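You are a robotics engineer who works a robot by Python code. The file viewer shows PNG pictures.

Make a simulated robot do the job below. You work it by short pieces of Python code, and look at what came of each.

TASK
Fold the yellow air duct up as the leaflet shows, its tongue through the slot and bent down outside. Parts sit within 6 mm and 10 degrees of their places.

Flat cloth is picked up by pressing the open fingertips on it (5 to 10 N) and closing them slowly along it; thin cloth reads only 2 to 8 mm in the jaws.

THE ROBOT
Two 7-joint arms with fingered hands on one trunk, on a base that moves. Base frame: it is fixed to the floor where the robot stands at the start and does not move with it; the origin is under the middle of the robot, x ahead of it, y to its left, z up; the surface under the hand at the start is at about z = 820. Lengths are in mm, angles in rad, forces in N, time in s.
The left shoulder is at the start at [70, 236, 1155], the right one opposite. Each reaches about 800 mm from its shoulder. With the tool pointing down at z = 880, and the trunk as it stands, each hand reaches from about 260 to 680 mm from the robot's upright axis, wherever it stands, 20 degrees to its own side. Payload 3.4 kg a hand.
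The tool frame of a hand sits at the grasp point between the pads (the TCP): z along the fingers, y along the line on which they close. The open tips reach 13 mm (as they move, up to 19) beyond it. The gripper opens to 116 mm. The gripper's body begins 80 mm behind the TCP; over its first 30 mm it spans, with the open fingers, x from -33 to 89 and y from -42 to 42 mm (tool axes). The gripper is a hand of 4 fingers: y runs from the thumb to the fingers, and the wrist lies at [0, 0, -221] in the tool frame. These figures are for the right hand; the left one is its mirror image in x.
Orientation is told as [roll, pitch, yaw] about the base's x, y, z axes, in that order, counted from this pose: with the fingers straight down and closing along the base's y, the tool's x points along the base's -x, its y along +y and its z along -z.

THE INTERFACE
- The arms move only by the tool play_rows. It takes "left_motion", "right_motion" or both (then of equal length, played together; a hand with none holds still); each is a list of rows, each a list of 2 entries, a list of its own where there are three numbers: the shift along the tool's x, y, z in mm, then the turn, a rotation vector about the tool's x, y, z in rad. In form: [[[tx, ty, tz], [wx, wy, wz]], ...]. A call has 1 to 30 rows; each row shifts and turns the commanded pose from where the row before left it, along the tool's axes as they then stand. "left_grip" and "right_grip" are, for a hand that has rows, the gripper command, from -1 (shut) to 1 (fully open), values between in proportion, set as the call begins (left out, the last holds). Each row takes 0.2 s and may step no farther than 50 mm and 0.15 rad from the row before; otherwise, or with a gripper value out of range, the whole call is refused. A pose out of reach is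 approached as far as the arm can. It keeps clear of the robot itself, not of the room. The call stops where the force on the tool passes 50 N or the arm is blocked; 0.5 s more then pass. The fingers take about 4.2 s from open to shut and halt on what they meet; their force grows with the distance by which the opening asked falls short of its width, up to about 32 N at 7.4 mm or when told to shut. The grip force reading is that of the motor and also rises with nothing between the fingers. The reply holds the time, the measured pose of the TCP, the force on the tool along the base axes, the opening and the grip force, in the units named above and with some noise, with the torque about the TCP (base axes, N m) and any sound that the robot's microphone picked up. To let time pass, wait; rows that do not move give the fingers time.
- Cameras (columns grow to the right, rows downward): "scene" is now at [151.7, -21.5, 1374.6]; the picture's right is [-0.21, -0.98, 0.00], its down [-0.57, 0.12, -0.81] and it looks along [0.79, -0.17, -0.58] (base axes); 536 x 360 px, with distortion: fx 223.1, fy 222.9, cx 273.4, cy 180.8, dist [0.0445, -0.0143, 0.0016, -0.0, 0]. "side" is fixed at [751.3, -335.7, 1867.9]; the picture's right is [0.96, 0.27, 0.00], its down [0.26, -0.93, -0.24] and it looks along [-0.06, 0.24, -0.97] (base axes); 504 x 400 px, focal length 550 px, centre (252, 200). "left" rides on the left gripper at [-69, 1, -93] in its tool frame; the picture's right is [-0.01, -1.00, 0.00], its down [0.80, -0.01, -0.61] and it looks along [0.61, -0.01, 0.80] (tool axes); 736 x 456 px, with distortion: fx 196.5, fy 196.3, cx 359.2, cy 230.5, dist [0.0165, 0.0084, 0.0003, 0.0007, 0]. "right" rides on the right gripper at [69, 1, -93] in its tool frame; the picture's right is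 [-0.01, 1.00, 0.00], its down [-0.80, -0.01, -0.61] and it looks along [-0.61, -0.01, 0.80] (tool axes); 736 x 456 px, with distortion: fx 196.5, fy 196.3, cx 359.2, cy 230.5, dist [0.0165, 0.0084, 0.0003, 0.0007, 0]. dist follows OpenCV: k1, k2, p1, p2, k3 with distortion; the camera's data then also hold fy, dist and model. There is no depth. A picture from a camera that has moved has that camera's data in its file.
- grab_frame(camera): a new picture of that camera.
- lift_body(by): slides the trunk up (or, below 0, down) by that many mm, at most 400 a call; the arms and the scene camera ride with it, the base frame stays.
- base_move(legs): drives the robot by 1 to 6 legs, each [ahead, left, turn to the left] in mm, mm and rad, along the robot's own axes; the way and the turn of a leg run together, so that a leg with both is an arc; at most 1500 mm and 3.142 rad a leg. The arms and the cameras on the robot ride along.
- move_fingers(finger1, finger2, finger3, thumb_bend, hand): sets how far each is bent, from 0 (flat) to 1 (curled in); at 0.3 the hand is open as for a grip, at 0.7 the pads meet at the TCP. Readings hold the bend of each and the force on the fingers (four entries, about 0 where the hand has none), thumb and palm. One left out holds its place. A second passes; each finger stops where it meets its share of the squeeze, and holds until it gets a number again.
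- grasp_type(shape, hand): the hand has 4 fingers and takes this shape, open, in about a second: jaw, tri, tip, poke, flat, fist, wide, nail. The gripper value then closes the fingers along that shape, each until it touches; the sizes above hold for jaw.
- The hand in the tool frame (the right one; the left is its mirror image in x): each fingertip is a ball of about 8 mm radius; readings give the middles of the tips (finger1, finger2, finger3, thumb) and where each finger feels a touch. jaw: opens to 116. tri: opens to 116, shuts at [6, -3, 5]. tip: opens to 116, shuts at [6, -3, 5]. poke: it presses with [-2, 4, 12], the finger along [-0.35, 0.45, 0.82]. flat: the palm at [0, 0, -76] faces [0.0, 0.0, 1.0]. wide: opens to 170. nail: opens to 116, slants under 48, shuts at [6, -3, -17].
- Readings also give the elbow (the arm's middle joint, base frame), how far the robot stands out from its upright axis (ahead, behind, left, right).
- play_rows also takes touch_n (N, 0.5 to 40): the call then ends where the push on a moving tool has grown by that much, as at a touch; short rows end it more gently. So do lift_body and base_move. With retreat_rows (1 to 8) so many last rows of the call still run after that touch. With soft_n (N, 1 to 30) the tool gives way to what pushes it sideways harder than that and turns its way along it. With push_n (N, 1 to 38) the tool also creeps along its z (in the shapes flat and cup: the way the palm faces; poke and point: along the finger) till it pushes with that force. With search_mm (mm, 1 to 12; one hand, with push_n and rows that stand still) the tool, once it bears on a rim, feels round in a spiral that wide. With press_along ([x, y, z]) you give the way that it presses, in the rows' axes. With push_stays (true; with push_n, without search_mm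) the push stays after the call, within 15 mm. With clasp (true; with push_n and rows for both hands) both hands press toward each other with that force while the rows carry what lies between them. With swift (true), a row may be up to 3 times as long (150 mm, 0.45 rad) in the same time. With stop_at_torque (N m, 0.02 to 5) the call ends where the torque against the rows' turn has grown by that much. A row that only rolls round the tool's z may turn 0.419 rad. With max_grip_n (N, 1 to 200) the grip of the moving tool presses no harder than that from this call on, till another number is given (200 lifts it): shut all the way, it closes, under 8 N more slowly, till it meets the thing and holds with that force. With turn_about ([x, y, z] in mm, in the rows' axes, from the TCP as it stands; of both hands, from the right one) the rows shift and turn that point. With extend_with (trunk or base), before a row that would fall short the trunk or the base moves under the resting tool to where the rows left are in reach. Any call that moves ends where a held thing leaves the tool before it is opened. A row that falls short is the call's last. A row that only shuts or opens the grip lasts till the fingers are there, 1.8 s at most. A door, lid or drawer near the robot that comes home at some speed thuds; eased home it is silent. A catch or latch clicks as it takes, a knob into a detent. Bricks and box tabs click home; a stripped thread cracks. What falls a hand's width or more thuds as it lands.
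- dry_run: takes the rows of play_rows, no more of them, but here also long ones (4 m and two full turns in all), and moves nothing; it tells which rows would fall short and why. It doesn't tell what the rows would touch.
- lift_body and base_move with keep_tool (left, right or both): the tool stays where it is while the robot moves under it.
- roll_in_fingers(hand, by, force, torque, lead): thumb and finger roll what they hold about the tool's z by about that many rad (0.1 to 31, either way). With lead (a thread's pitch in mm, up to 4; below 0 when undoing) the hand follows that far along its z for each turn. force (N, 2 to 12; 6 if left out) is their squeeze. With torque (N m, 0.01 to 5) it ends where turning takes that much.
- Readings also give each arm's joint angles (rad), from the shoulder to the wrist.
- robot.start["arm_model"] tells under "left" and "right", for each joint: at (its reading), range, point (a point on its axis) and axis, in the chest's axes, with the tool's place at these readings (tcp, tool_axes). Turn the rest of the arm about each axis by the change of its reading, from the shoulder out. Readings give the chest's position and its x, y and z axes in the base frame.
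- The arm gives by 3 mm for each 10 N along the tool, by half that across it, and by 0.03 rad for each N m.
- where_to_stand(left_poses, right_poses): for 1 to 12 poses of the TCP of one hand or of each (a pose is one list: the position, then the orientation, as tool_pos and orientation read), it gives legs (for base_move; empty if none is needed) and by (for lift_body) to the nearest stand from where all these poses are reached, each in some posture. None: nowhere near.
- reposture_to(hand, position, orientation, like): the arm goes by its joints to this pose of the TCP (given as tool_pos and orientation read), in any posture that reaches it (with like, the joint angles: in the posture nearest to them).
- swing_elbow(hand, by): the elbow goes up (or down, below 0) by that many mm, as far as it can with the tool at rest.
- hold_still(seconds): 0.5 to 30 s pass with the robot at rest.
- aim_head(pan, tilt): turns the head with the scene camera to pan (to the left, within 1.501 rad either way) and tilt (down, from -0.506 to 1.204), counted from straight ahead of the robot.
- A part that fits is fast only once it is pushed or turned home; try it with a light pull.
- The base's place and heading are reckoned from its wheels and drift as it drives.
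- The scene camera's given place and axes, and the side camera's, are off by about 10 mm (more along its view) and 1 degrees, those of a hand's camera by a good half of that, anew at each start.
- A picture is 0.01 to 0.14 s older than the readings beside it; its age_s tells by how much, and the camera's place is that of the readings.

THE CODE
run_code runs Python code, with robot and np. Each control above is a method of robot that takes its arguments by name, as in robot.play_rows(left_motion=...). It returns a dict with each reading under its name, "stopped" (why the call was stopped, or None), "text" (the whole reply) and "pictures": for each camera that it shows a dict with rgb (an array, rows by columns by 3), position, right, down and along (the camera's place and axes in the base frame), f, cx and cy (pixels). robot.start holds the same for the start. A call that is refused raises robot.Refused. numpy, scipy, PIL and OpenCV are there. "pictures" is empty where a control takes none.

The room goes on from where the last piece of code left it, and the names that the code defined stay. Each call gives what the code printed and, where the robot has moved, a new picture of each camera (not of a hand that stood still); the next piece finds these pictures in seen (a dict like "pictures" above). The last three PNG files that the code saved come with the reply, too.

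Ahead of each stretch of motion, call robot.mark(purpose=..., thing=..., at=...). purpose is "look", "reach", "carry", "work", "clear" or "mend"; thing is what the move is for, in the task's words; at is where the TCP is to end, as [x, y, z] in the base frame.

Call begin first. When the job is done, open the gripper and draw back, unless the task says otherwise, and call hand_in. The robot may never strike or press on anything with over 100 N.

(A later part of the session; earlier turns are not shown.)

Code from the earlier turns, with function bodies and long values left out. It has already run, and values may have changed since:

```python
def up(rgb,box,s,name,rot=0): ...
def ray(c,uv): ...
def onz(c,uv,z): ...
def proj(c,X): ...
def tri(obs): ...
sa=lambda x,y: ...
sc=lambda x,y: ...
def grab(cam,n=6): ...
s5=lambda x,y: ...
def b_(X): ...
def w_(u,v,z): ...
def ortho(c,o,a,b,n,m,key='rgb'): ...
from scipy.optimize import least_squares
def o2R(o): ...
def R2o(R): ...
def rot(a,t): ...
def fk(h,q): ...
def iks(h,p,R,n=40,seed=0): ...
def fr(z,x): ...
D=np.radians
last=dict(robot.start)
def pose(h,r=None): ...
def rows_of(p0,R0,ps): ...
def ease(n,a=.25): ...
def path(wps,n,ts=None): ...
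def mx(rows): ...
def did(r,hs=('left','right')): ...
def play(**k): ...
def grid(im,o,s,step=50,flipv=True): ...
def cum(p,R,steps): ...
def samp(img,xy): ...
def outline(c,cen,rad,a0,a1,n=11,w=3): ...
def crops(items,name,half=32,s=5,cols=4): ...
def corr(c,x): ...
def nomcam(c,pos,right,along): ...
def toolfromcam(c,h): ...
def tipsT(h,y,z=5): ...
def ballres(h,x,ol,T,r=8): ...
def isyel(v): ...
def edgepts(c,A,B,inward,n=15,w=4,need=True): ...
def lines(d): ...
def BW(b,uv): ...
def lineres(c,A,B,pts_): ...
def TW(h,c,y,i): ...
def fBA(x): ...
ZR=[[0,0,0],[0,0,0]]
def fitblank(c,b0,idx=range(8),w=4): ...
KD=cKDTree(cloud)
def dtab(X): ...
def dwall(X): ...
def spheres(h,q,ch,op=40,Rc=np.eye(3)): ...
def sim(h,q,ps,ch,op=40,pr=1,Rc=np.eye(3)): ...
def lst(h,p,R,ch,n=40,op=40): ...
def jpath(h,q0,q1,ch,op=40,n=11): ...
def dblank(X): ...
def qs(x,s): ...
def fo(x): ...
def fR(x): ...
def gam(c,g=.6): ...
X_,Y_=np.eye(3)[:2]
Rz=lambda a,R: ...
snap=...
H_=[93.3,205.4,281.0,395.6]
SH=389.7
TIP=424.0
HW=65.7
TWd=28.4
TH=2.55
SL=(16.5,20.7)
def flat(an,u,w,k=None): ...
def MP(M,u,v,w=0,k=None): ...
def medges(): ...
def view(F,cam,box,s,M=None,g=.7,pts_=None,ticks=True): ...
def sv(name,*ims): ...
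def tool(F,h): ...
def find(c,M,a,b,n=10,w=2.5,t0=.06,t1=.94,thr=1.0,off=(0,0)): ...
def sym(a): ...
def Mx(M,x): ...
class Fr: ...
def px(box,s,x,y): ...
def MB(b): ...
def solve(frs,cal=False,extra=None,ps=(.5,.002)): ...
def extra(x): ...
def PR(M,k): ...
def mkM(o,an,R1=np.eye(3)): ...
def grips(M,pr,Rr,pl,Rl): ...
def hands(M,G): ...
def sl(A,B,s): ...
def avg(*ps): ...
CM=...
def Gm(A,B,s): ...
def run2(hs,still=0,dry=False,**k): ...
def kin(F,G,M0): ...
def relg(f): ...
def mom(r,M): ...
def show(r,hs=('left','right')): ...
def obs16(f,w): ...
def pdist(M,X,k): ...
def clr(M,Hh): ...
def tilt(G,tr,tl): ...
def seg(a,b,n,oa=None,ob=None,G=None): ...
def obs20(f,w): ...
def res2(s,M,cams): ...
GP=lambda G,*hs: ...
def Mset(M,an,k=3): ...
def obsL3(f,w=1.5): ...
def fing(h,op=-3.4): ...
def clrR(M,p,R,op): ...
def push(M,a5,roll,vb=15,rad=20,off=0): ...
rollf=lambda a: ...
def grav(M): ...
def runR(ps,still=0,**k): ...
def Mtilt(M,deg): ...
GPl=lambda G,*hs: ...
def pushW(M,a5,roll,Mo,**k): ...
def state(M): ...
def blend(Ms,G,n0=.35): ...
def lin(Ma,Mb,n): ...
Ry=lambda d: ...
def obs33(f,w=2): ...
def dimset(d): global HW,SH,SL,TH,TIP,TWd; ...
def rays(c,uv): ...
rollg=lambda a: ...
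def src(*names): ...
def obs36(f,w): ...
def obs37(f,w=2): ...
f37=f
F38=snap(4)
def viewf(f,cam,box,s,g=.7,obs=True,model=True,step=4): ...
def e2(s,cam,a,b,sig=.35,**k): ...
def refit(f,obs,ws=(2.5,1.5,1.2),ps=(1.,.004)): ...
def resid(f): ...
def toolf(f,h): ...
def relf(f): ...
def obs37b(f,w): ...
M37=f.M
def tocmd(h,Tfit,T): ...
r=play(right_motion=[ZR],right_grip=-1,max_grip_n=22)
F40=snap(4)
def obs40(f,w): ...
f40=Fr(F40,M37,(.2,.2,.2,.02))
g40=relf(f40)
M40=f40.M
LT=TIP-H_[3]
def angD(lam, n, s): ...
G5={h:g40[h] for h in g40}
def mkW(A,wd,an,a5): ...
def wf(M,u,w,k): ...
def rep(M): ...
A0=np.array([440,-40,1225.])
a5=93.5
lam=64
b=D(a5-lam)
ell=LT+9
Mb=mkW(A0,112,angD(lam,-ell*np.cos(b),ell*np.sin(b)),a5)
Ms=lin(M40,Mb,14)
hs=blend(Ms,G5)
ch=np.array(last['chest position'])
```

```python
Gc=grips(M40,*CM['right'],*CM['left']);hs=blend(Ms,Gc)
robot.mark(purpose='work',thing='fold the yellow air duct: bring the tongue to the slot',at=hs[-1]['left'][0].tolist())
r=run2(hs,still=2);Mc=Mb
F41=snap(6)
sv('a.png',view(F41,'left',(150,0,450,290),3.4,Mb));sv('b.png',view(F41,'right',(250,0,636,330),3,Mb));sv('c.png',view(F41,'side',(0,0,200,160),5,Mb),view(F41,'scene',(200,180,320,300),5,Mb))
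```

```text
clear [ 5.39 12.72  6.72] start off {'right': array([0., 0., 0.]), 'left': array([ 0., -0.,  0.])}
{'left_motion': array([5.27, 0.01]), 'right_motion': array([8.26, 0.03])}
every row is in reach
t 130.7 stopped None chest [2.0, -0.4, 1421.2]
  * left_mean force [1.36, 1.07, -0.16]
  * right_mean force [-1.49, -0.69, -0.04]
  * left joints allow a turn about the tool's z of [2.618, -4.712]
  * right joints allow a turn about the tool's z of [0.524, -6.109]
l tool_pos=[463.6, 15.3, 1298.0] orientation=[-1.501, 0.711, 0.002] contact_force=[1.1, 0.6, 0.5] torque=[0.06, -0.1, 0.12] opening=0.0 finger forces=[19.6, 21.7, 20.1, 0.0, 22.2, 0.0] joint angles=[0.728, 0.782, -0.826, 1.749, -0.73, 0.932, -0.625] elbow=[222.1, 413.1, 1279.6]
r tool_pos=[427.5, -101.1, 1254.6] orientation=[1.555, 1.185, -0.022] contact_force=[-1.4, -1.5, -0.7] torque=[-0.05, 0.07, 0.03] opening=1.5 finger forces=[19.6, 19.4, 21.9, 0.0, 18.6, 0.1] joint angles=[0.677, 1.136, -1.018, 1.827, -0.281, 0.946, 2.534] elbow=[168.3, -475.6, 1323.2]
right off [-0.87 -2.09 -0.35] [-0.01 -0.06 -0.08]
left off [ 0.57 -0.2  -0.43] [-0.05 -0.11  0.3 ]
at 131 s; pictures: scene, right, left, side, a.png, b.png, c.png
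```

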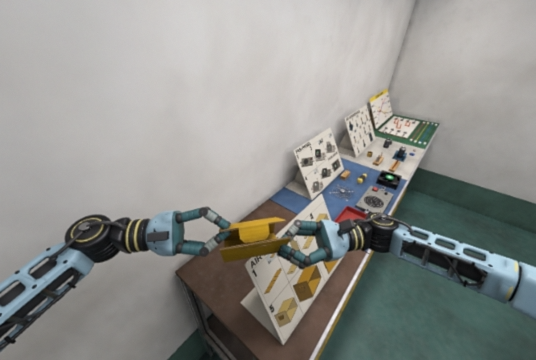

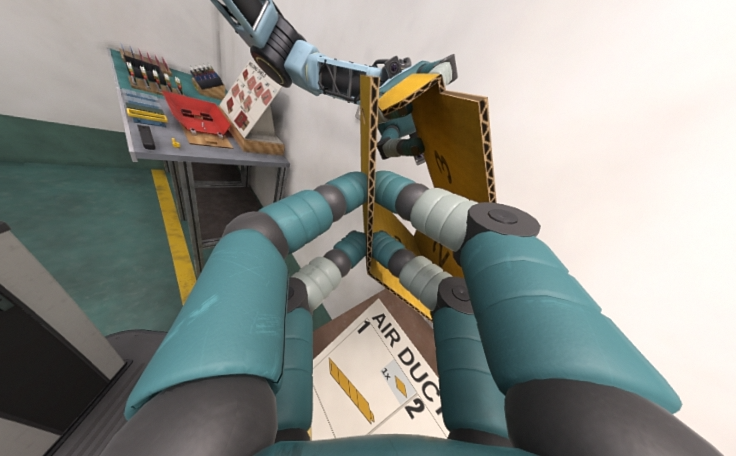

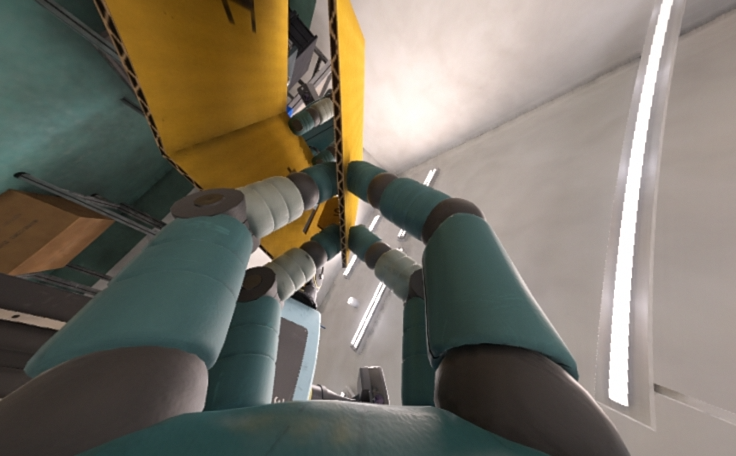

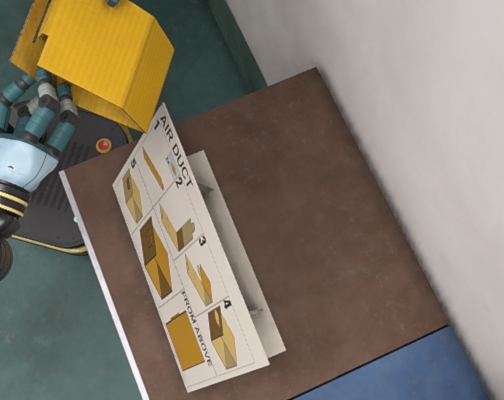

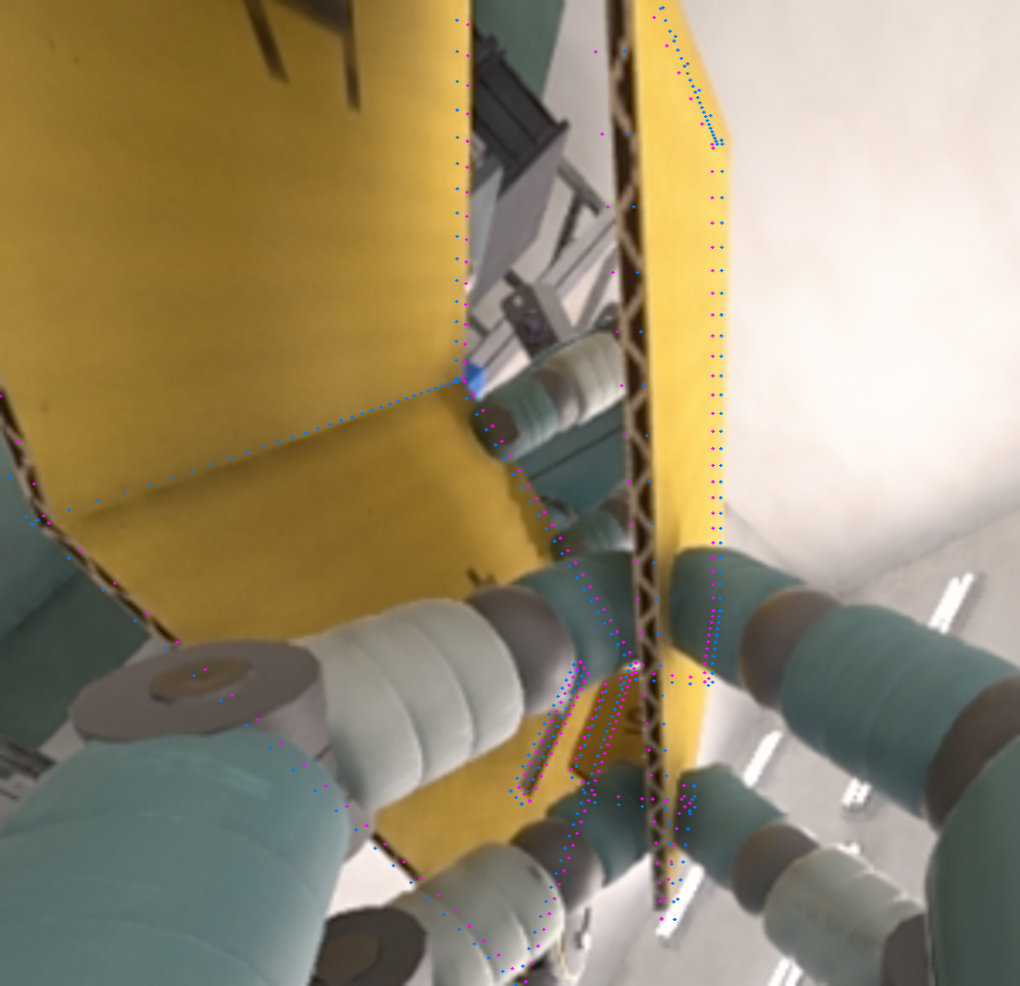

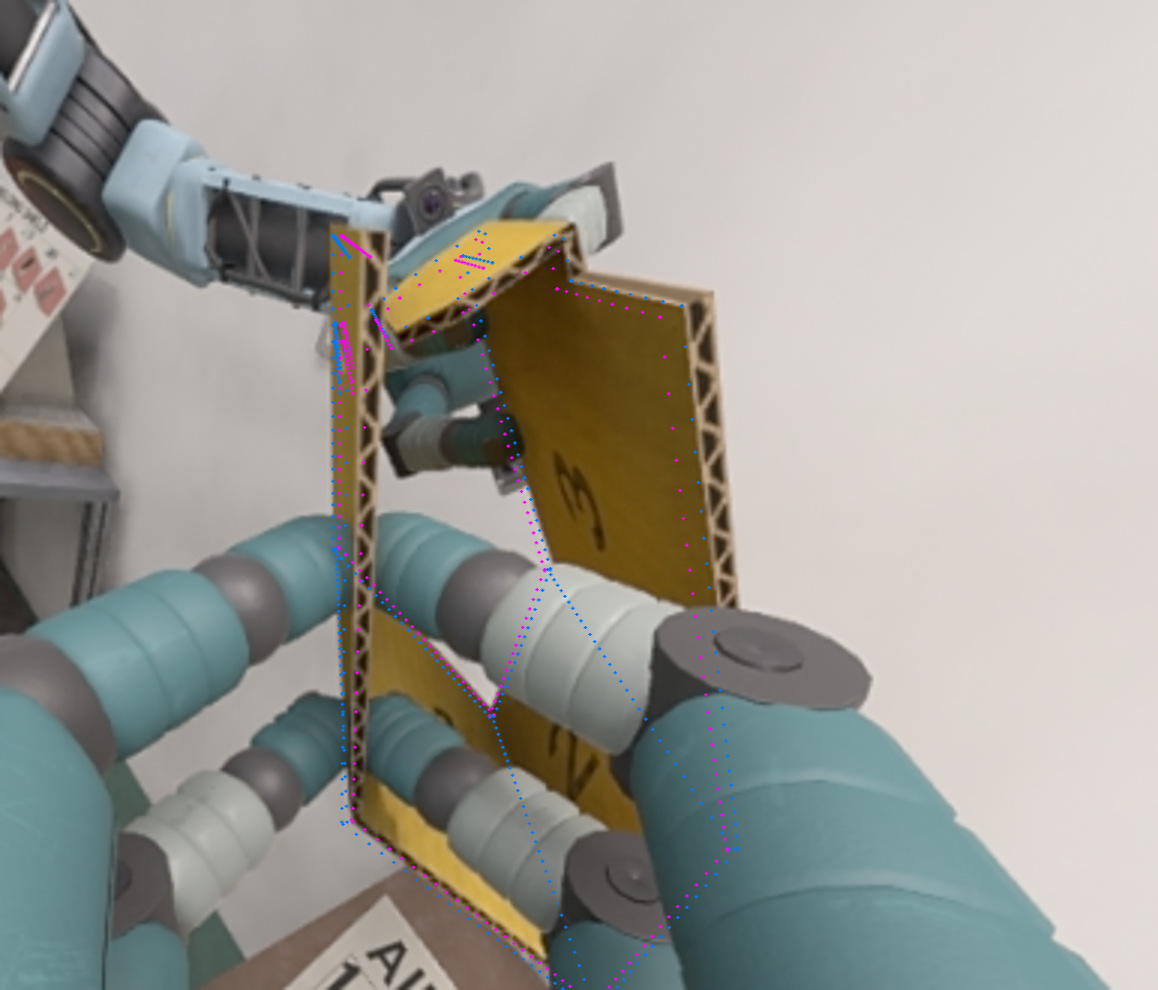

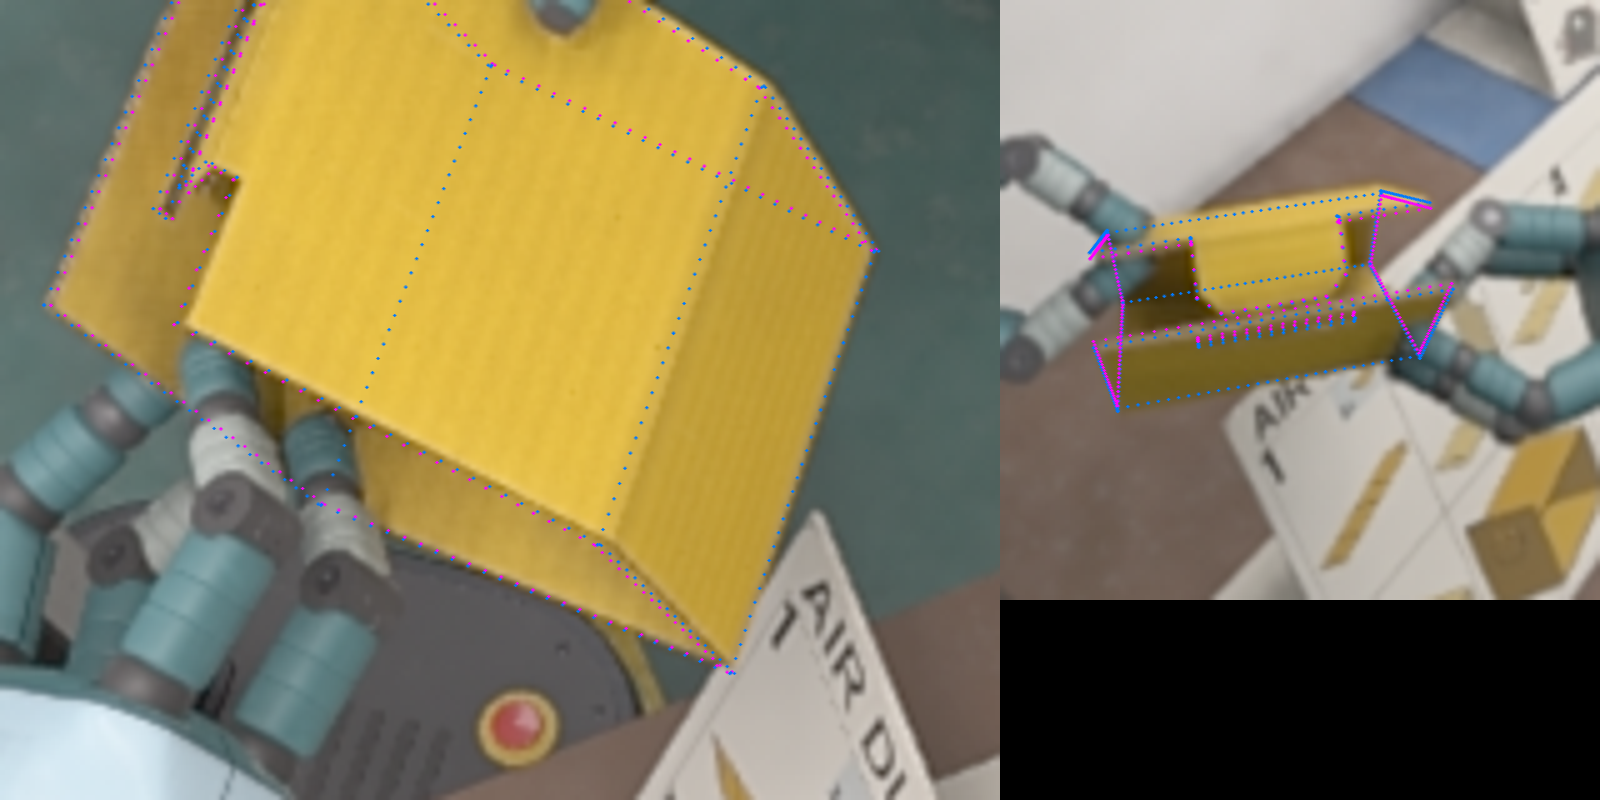

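```python
BR=(350,60,500,150);BL=(260,170,370,280)
sv('a.png',view(F41,'right',BR,10));sv('b.png',view(F41,'left',BL,9))
```

```text
at 131 s; pictures: a.png, b.png
```

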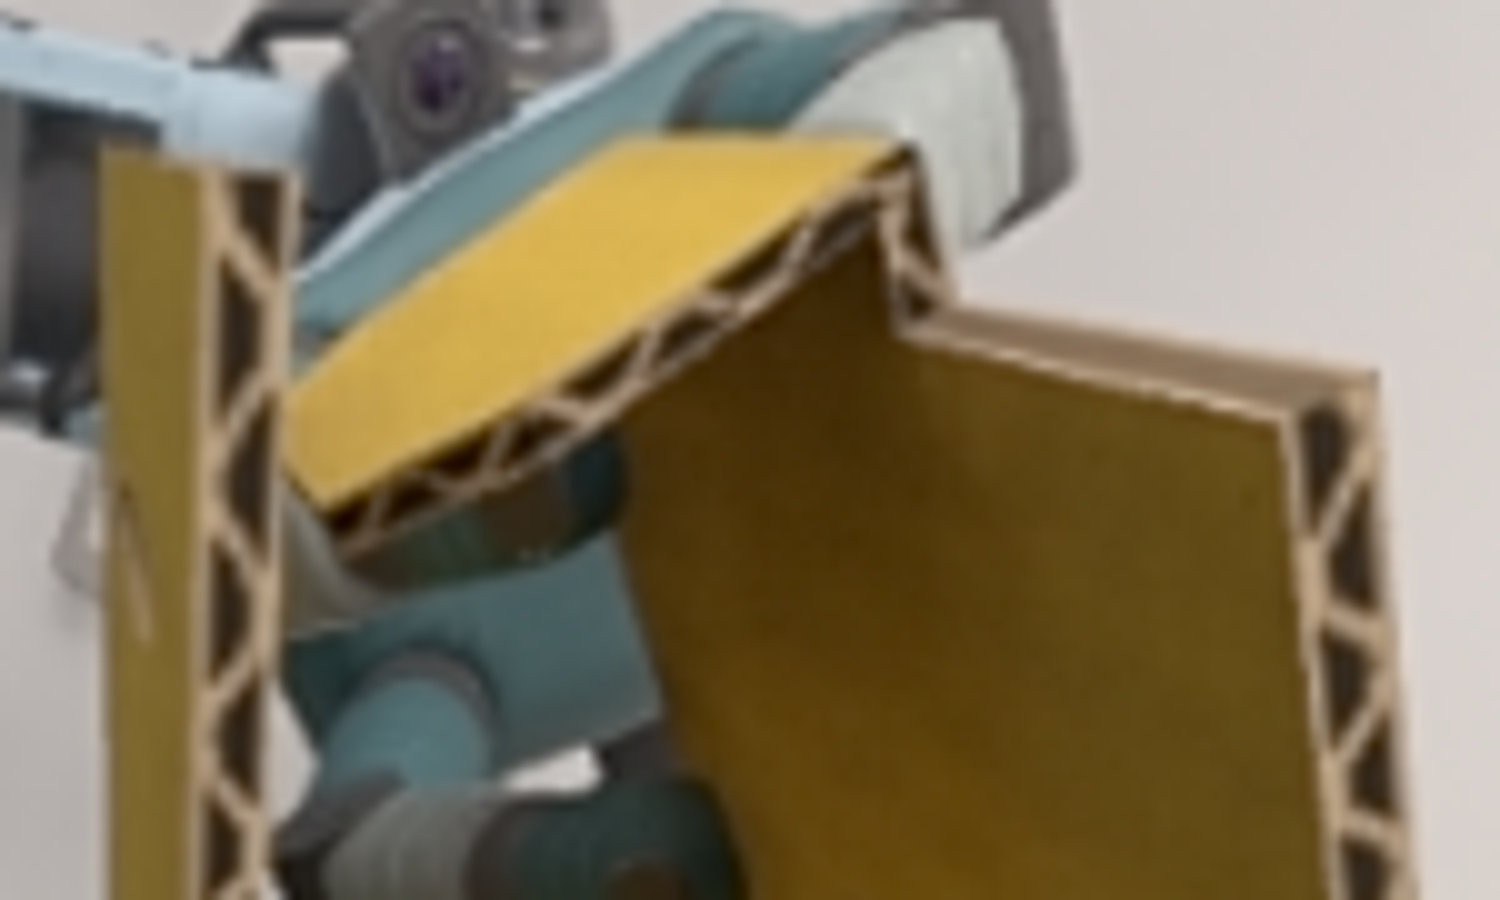

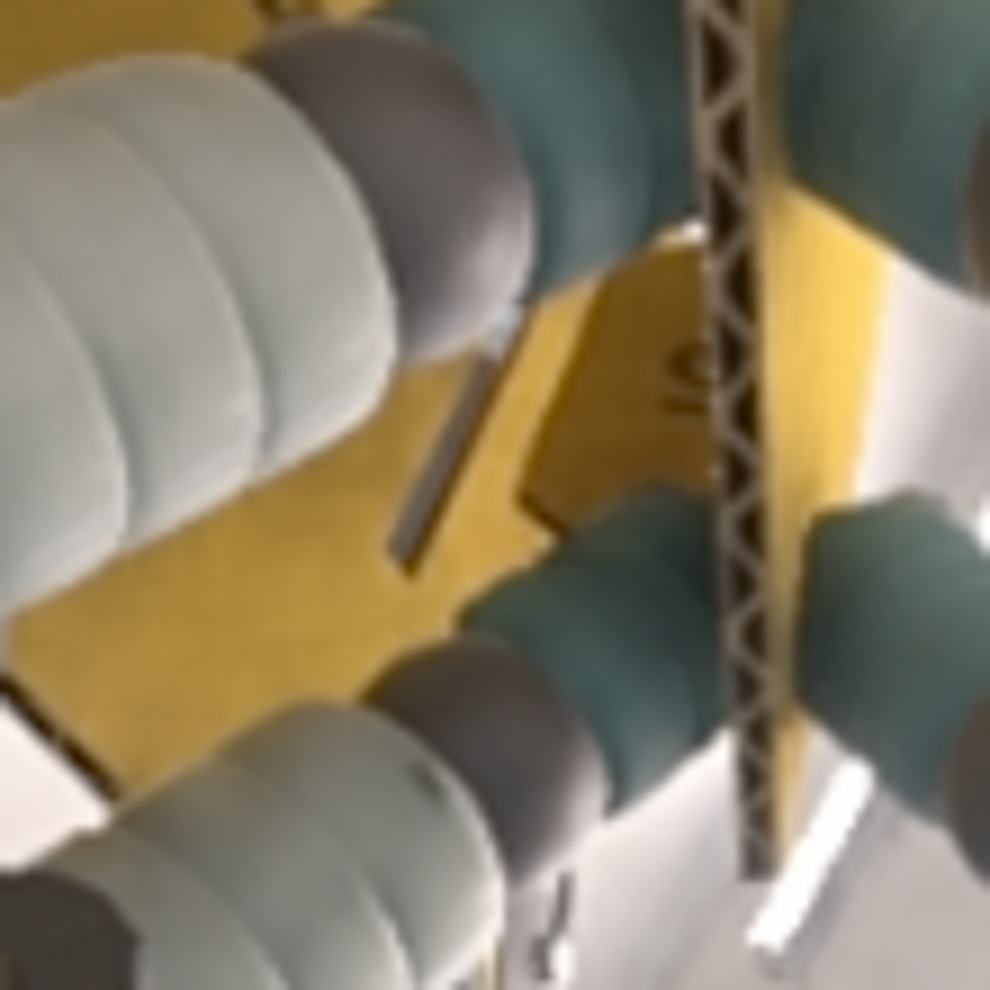

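```python
sv('a.png',view(F38,'left',(120,155,205,210),16,g=1))
def prof(c,P0,P1,d,rng,n=40):
    s=np.arange(*rng);X=(P0+np.linspace(0,1,n)[:,None]*(P1-P0))[None]+s[:,None,None]*d
    return s,samp(c['rgbf'],proj(c,X.reshape(-1,3))).reshape(len(s),n,3).mean(1)
s,p=prof(f37.cams['left'],MP(M37,0,5,TH/2,0),MP(M37,0,25,TH/2,0),M37[1][:,0],(13,24,.4))
for a,b in zip(s,p): print('%.1f'%a,b.round())
print('wall edge')
s,p=prof(f40.cams['right'],MP(M40,3,-HW,0,0),MP(M40,25,-HW,0,0),M40[1][:,2],(-5,4,.3),120)
for a,b in zip(s,p): print('%.1f'%a,b.round())
sv('b.png',view(F38,'right',(335,70,385,130),15,g=1),view(F38,'right',(660,20,736,110),10,g=1))
```

```text
13.0 [246. 184.  62.]
13.4 [245. 183.  62.]
13.8 [244. 182.  62.]
14.2 [244. 183.  63.]
14.6 [245. 184.  66.]
15.0 [244. 185.  72.]
15.4 [237. 182.  77.]
15.8 [209. 161.  71.]
16.2 [156. 118.  48.]
16.6 [99. 74. 25.]
17.0 [61. 48. 18.]
17.4 [46. 43. 26.]
17.8 [42. 45. 35.]
18.2 [41. 46. 39.]
18.6 [41. 46. 38.]
19.0 [42. 43. 31.]
19.4 [50. 45. 22.]
19.8 [81. 65. 26.]
20.2 [137. 108.  47.]
20.6 [198. 157.  73.]
21.0 [234. 184.  82.]
21.4 [245. 188.  74.]
21.8 [247. 186.  67.]
22.2 [246. 185.  63.]
22.6 [247. 185.  62.]
23.0 [247. 185.  62.]
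23.4 [248. 186.  62.]
23.8 [249. 186.  62.]
wall edge
-5.0 [160. 153. 148.]
-4.7 [160. 153. 148.]
-4.4 [160. 153. 149.]
-4.1 [161. 154. 150.]
-3.8 [163. 155. 149.]
-3.5 [142. 133. 123.]
-3.2 [100.  89.  73.]
-2.9 [64. 52. 29.]
-2.6 [64. 50. 21.]
-2.3 [62. 47. 14.]
-2.0 [61. 44. 12.]
-1.7 [75. 56. 25.]
-1.4 [114.  92.  63.]
-1.1 [120.  98.  72.]
-0.8 [92. 72. 51.]
-0.5 [71. 54. 37.]
-0.2 [62. 47. 32.]
0.1 [61. 46. 32.]
0.4 [67. 51. 36.]
0.7 [83. 65. 48.]
1.0 [111.  94.  76.]
1.3 [146. 130. 114.]
1.6 [162. 150. 140.]
1.9 [165. 155. 149.]
2.2 [163. 155. 151.]
2.5 [162. 155. 151.]
2.8 [162. 155. 151.]
3.1 [161. 154. 151.]
3.4 [161. 154. 150.]
3.7 [160. 153. 150.]
at 131 s; pictures: a.png, b.png
```

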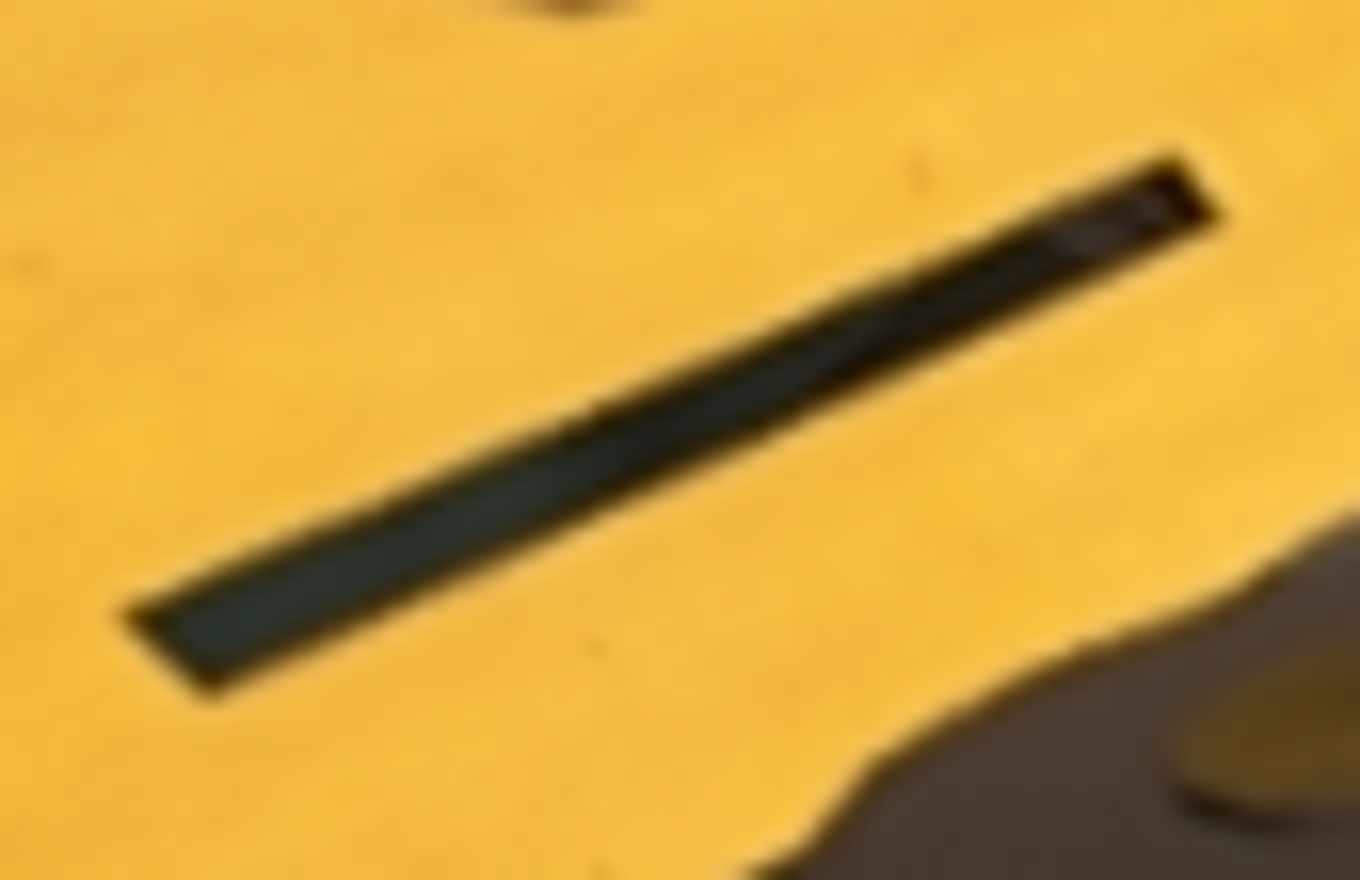

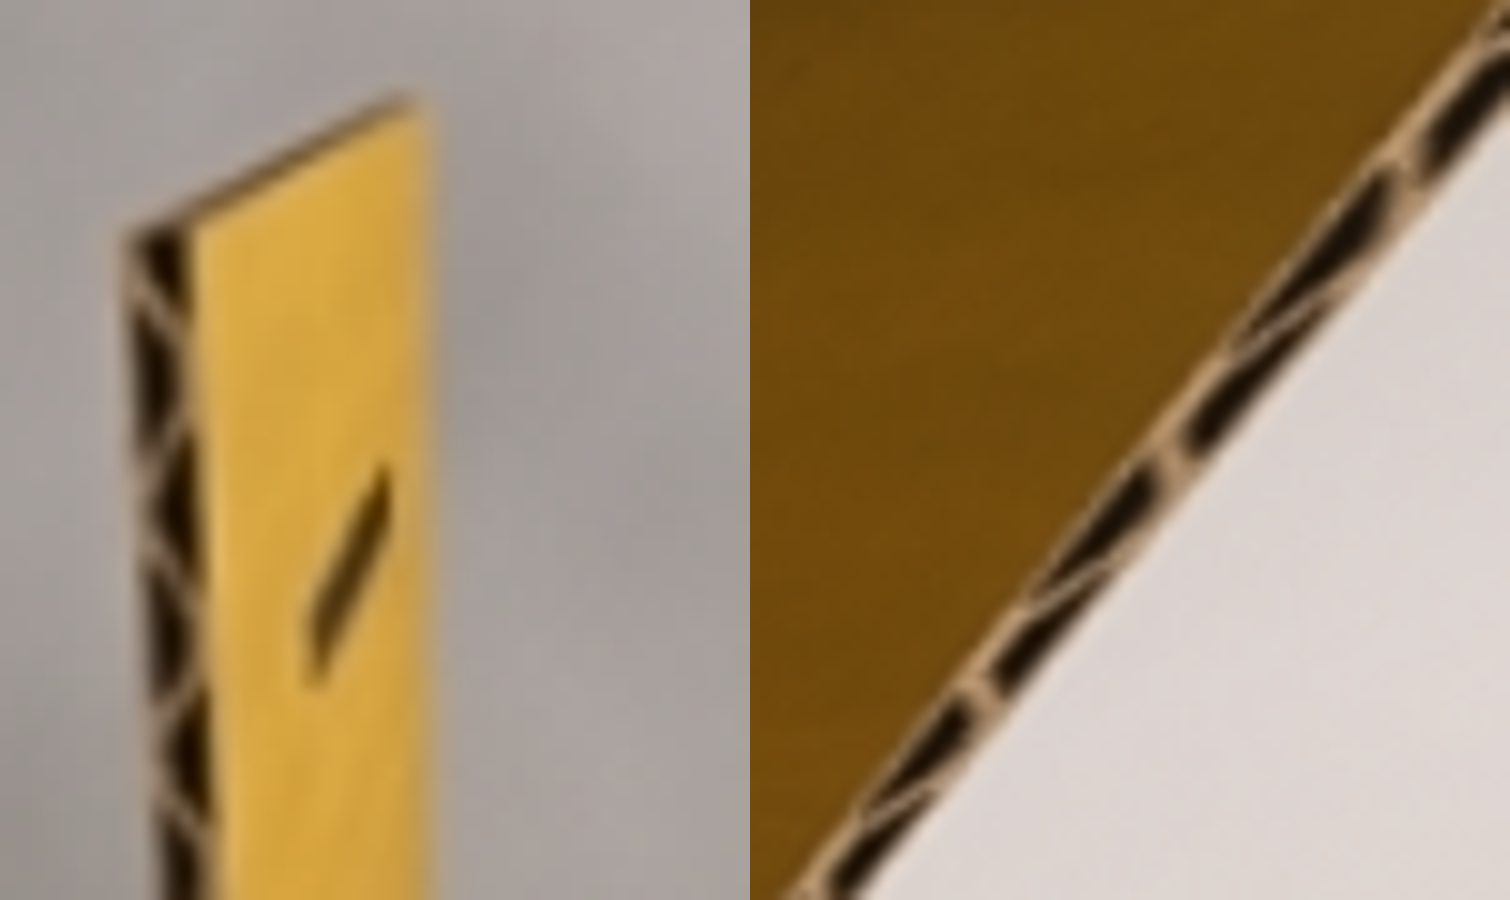

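```python
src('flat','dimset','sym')
print(HW,SH,TIP,TWd,TH,SL)
dimset([HW,SH,TIP,TWd,3.0,*SL])
f41=Fr(F41,Mb,(.1,.1,.1,.1));f41.gp={}
R_=lambda x,y:px(BR,10,x,y);L_=lambda x,y:px(BL,9,x,y)
def man41(f):
    f.p('right','(0,-W,t,0)',R_(299,172));f.p('right','(0,-W,-t,0)',R_(202,169));f.p('right','(0,W,-t,0)',R_(101,149))
    f.p('right','(SH,-W,-t,3)',R_(1381,371));f.p('right','(SH,-W,t,3)',R_(1281,421));f.p('right','(SH,-T,t,3)',R_(899,335));f.p('right','(SH,-T,-t,3)',R_(958,303))
    f.l('right','(TIP,-20,-t,4)','(TIP,20,-t,4)',[R_(328,511),R_(290,462)])
    f.l('right','(H5,-T,-t,4)','(TIP,-T,-t,4)',[R_(860,170),R_(700,272),R_(560,365)])
    f.l('right','(H5,T,-t,4)','(TIP,T,-t,4)',[R_(600,160),R_(500,230),R_(400,303)])
    f.p('left','(SH,W,0,3)',L_(757,880),.6)
    f.p('left','(H3,-W,-t,3)',px((150,0),3.4,732,141),.7);f.p('right','(H1,-W,0,0)',px((250,0),3,358,822),.7);f.p('left','(H1,W,0,0)',px((150,0),3.4,47,522),.8)
man41(f41);solve([f41],ps=(1,.004))
def obs41(f,w):
    man41(f)
    for a,b_2,k in [('(H3,-W,-t,3)','(SH,-W,-t,3)',dict(t1=.65)),('(H1,-W,t,1)','(H2,-W,t,1)',dict(t0=.1,t1=.7)),('(S0,-15,t,0)','(S0,26,t,0)',dict(w=1.5)),('(S1,-15,t,0)','(S1,26,t,0)',dict(w=1.5)),('(TIP,-20,t,4)','(TIP,20,t,4)',{}),('(0,W,-t,0)','(H1,W,-t,0)',dict(t0=.24,t1=.32,n=3)),('(SH,-W,-t,3)','(SH,-T,-t,3)',dict(t0=.8,n=2))]: f.e('left',a,b_2,**{'w':w,**k})
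    for a,b_2,k in [('(H3,-W,-t,3)','(SH,-W,-t,3)',dict(t0=.66)),('(H3,W,t,3)','(SH,W,t,3)',dict(t0=.03,t1=.25,n=5)),('(H1,-W,-t,1)','(H2,-W,-t,1)',dict(t1=.7)),('(H1,W,t,1)','(H2,W,t,1)',dict(t0=.6,t1=.9,n=4)),('(0,W,-t,0)','(H1,W,-t,0)',dict(t1=.7)),('(SH,-W,-t,3)','(SH,-T,-t,3)',dict(n=6)),('(H5,T,-t,4)','(TIP-8,T,-t,4)',dict(t0=.15))]: f.e('right',a,b_2,w=w,**k)
refit(f41,obs41,(2.5,1.5));resid(f41);relf(f41);rep(f41.M)
sv('a.png',viewf(f41,'right',BR,10,step=2));sv('b.png',viewf(f41,'left',BL,9,step=2))
M41=f41.M
s,p=prof(f41.cams['left'],MP(M41,0,0,TH/2,0),MP(M41,0,24,TH/2,0),M41[1][:,0],(12,25,.5))
for a,b in zip(s,p): print('%.1f'%a,b.round())
```

```text
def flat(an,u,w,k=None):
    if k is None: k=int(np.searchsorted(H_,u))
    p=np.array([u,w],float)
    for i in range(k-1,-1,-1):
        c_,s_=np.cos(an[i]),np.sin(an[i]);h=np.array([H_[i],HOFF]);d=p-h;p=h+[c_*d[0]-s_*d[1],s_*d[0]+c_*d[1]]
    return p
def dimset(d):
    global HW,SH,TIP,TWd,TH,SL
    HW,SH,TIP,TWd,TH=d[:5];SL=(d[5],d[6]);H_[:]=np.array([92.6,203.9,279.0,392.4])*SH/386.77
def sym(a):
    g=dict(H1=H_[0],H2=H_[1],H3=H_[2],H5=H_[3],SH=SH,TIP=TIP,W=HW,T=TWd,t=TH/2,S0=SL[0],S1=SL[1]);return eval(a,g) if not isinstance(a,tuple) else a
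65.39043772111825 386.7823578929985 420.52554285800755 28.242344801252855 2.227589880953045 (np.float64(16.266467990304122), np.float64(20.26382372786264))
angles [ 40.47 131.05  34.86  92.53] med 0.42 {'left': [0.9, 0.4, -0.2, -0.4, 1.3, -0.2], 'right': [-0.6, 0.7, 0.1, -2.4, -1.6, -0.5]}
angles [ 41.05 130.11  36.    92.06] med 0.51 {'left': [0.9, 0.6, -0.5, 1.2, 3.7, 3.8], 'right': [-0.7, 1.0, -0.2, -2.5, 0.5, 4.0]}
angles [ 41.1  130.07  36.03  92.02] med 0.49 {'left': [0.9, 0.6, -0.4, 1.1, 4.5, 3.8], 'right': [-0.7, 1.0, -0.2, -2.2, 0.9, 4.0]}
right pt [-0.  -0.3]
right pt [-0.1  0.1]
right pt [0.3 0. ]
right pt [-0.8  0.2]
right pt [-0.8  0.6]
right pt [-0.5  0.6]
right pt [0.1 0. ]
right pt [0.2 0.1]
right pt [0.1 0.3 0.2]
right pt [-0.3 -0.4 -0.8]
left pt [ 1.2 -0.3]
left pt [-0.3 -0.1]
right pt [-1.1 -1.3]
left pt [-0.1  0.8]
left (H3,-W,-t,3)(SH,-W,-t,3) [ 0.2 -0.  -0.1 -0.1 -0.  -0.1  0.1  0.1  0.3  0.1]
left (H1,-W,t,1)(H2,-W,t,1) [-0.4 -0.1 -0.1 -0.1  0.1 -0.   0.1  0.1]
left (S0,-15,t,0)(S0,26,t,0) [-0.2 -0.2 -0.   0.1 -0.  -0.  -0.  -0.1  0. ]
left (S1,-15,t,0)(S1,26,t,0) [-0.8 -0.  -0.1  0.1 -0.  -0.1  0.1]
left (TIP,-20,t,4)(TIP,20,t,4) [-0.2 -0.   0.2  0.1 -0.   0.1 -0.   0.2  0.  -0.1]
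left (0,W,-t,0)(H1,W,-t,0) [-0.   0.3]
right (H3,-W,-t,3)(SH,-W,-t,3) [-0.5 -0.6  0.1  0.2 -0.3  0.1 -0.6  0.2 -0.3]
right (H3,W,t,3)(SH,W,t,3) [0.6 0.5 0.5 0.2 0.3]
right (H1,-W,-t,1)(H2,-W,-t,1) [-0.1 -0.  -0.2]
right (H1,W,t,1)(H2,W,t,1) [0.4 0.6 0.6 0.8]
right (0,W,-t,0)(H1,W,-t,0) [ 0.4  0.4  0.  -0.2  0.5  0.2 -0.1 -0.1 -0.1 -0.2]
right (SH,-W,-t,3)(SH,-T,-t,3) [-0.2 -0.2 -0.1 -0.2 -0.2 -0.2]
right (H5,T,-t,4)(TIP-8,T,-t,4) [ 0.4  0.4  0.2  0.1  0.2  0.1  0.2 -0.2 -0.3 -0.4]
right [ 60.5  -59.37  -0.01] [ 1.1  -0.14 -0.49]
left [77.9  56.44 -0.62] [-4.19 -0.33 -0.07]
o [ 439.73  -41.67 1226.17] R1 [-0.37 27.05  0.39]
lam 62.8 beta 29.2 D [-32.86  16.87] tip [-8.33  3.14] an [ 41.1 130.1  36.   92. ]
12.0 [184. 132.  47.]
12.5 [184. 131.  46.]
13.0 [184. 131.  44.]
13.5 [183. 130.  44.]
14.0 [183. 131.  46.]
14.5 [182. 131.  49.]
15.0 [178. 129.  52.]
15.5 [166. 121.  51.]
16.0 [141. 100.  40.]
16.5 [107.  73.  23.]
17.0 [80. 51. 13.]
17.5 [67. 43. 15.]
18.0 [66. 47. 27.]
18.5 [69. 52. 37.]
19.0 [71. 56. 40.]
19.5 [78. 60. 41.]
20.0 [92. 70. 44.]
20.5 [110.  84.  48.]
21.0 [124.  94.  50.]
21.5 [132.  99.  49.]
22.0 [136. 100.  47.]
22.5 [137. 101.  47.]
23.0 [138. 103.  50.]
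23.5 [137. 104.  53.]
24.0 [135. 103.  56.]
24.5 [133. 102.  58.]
at 131 s; pictures: a.png, b.png
```

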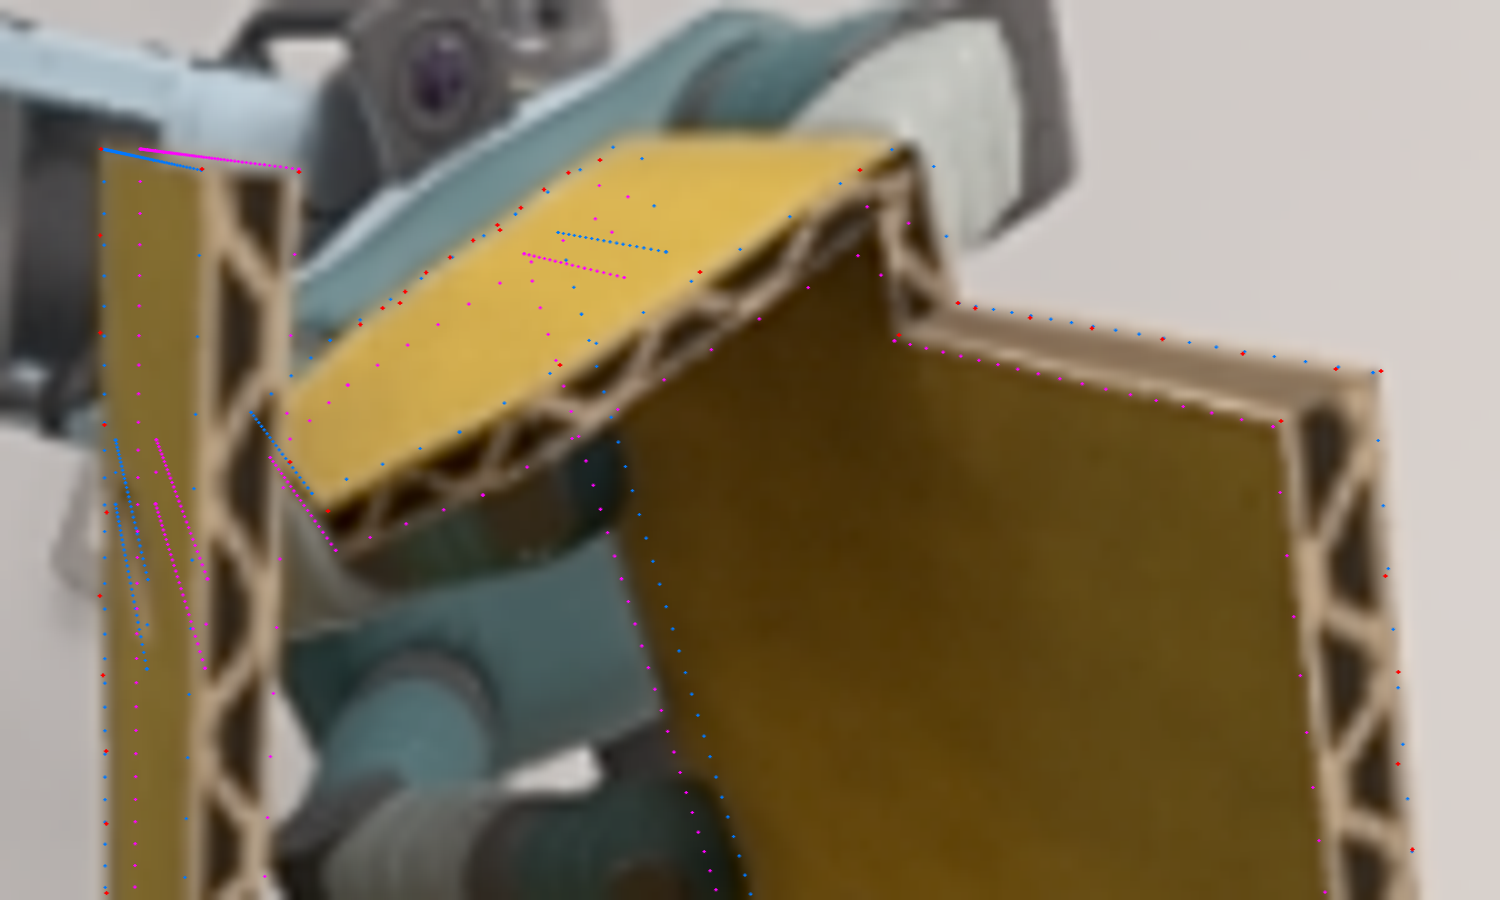

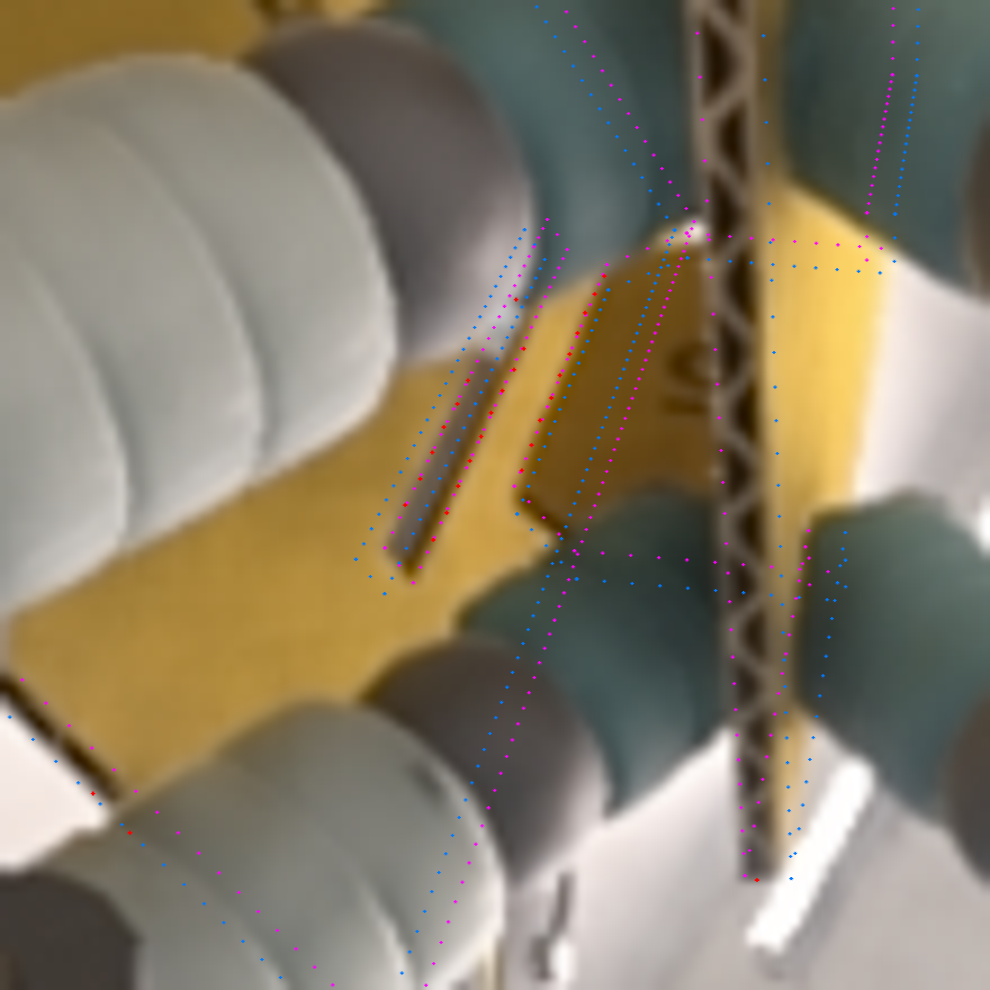

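```python
NV,SV=-M41[1][:,2],-M41[1][:,0]
def runL(ps,still=0,**k):
    rows=rows_of(*CM['left'],ps)+[ZR]*still;t=robot.dry_run(left_motion=rows)['text'].split('\n')[0];print(np.array(mx(rows)),t)
    if not t.startswith('every'): return
    r=play(left_motion=rows,**k);CM['left']=ps[-1] if not r['stopped'] else pose('left');print('off',pose('left')[0]-CM['left'][0]);return r
P0=wf(M41,TIP,-TH/2,4);print(P0)
sh=lambda d:(CM['left'][0]+NV*d[0]+SV*d[1],CM['left'][1])
ps=[sh(np.array(p)-P0) for p in [(-7.3,3.),(-6.7,0),(-5.7,-1.8),(-4.4,-1.3),(-3.3,-.4)]]
robot.mark(purpose='work',thing='put the tongue through the slot',at=ps[-1][0].tolist())
r=runL(ps,still=2)
F42=snap(6)
sv('a.png',view(F42,'right',BR,10));sv('b.png',view(F42,'left',BL,9))
```

```text
[-7.59  4.45]
[3.06 0.  ] every row is in reach
t 132.1 stopped None chest [1.9, -0.4, 1421.2]
  * left_mean force [1.55, 0.97, -0.16]
  * right_mean force [-1.62, -0.77, -0.15]
  * left joints allow a turn about the tool's z of [2.618, -4.712]
l tool_pos=[461.3, 15.3, 1292.1] orientation=[-1.501, 0.711, 0.002] contact_force=[0.7, 1.4, 0.7] torque=[0.06, -0.1, 0.12] opening=0.0 finger forces=[19.4, 21.8, 20.0, 0.1, 22.1, 0.1] joint angles=[0.712, 0.78, -0.827, 1.749, -0.73, 0.932, -0.641] elbow=[220.8, 413.1, 1275.5]
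off [ 0.45 -0.15 -0.23]
at 132 s; pictures: scene, left, side, a.png, b.png
```

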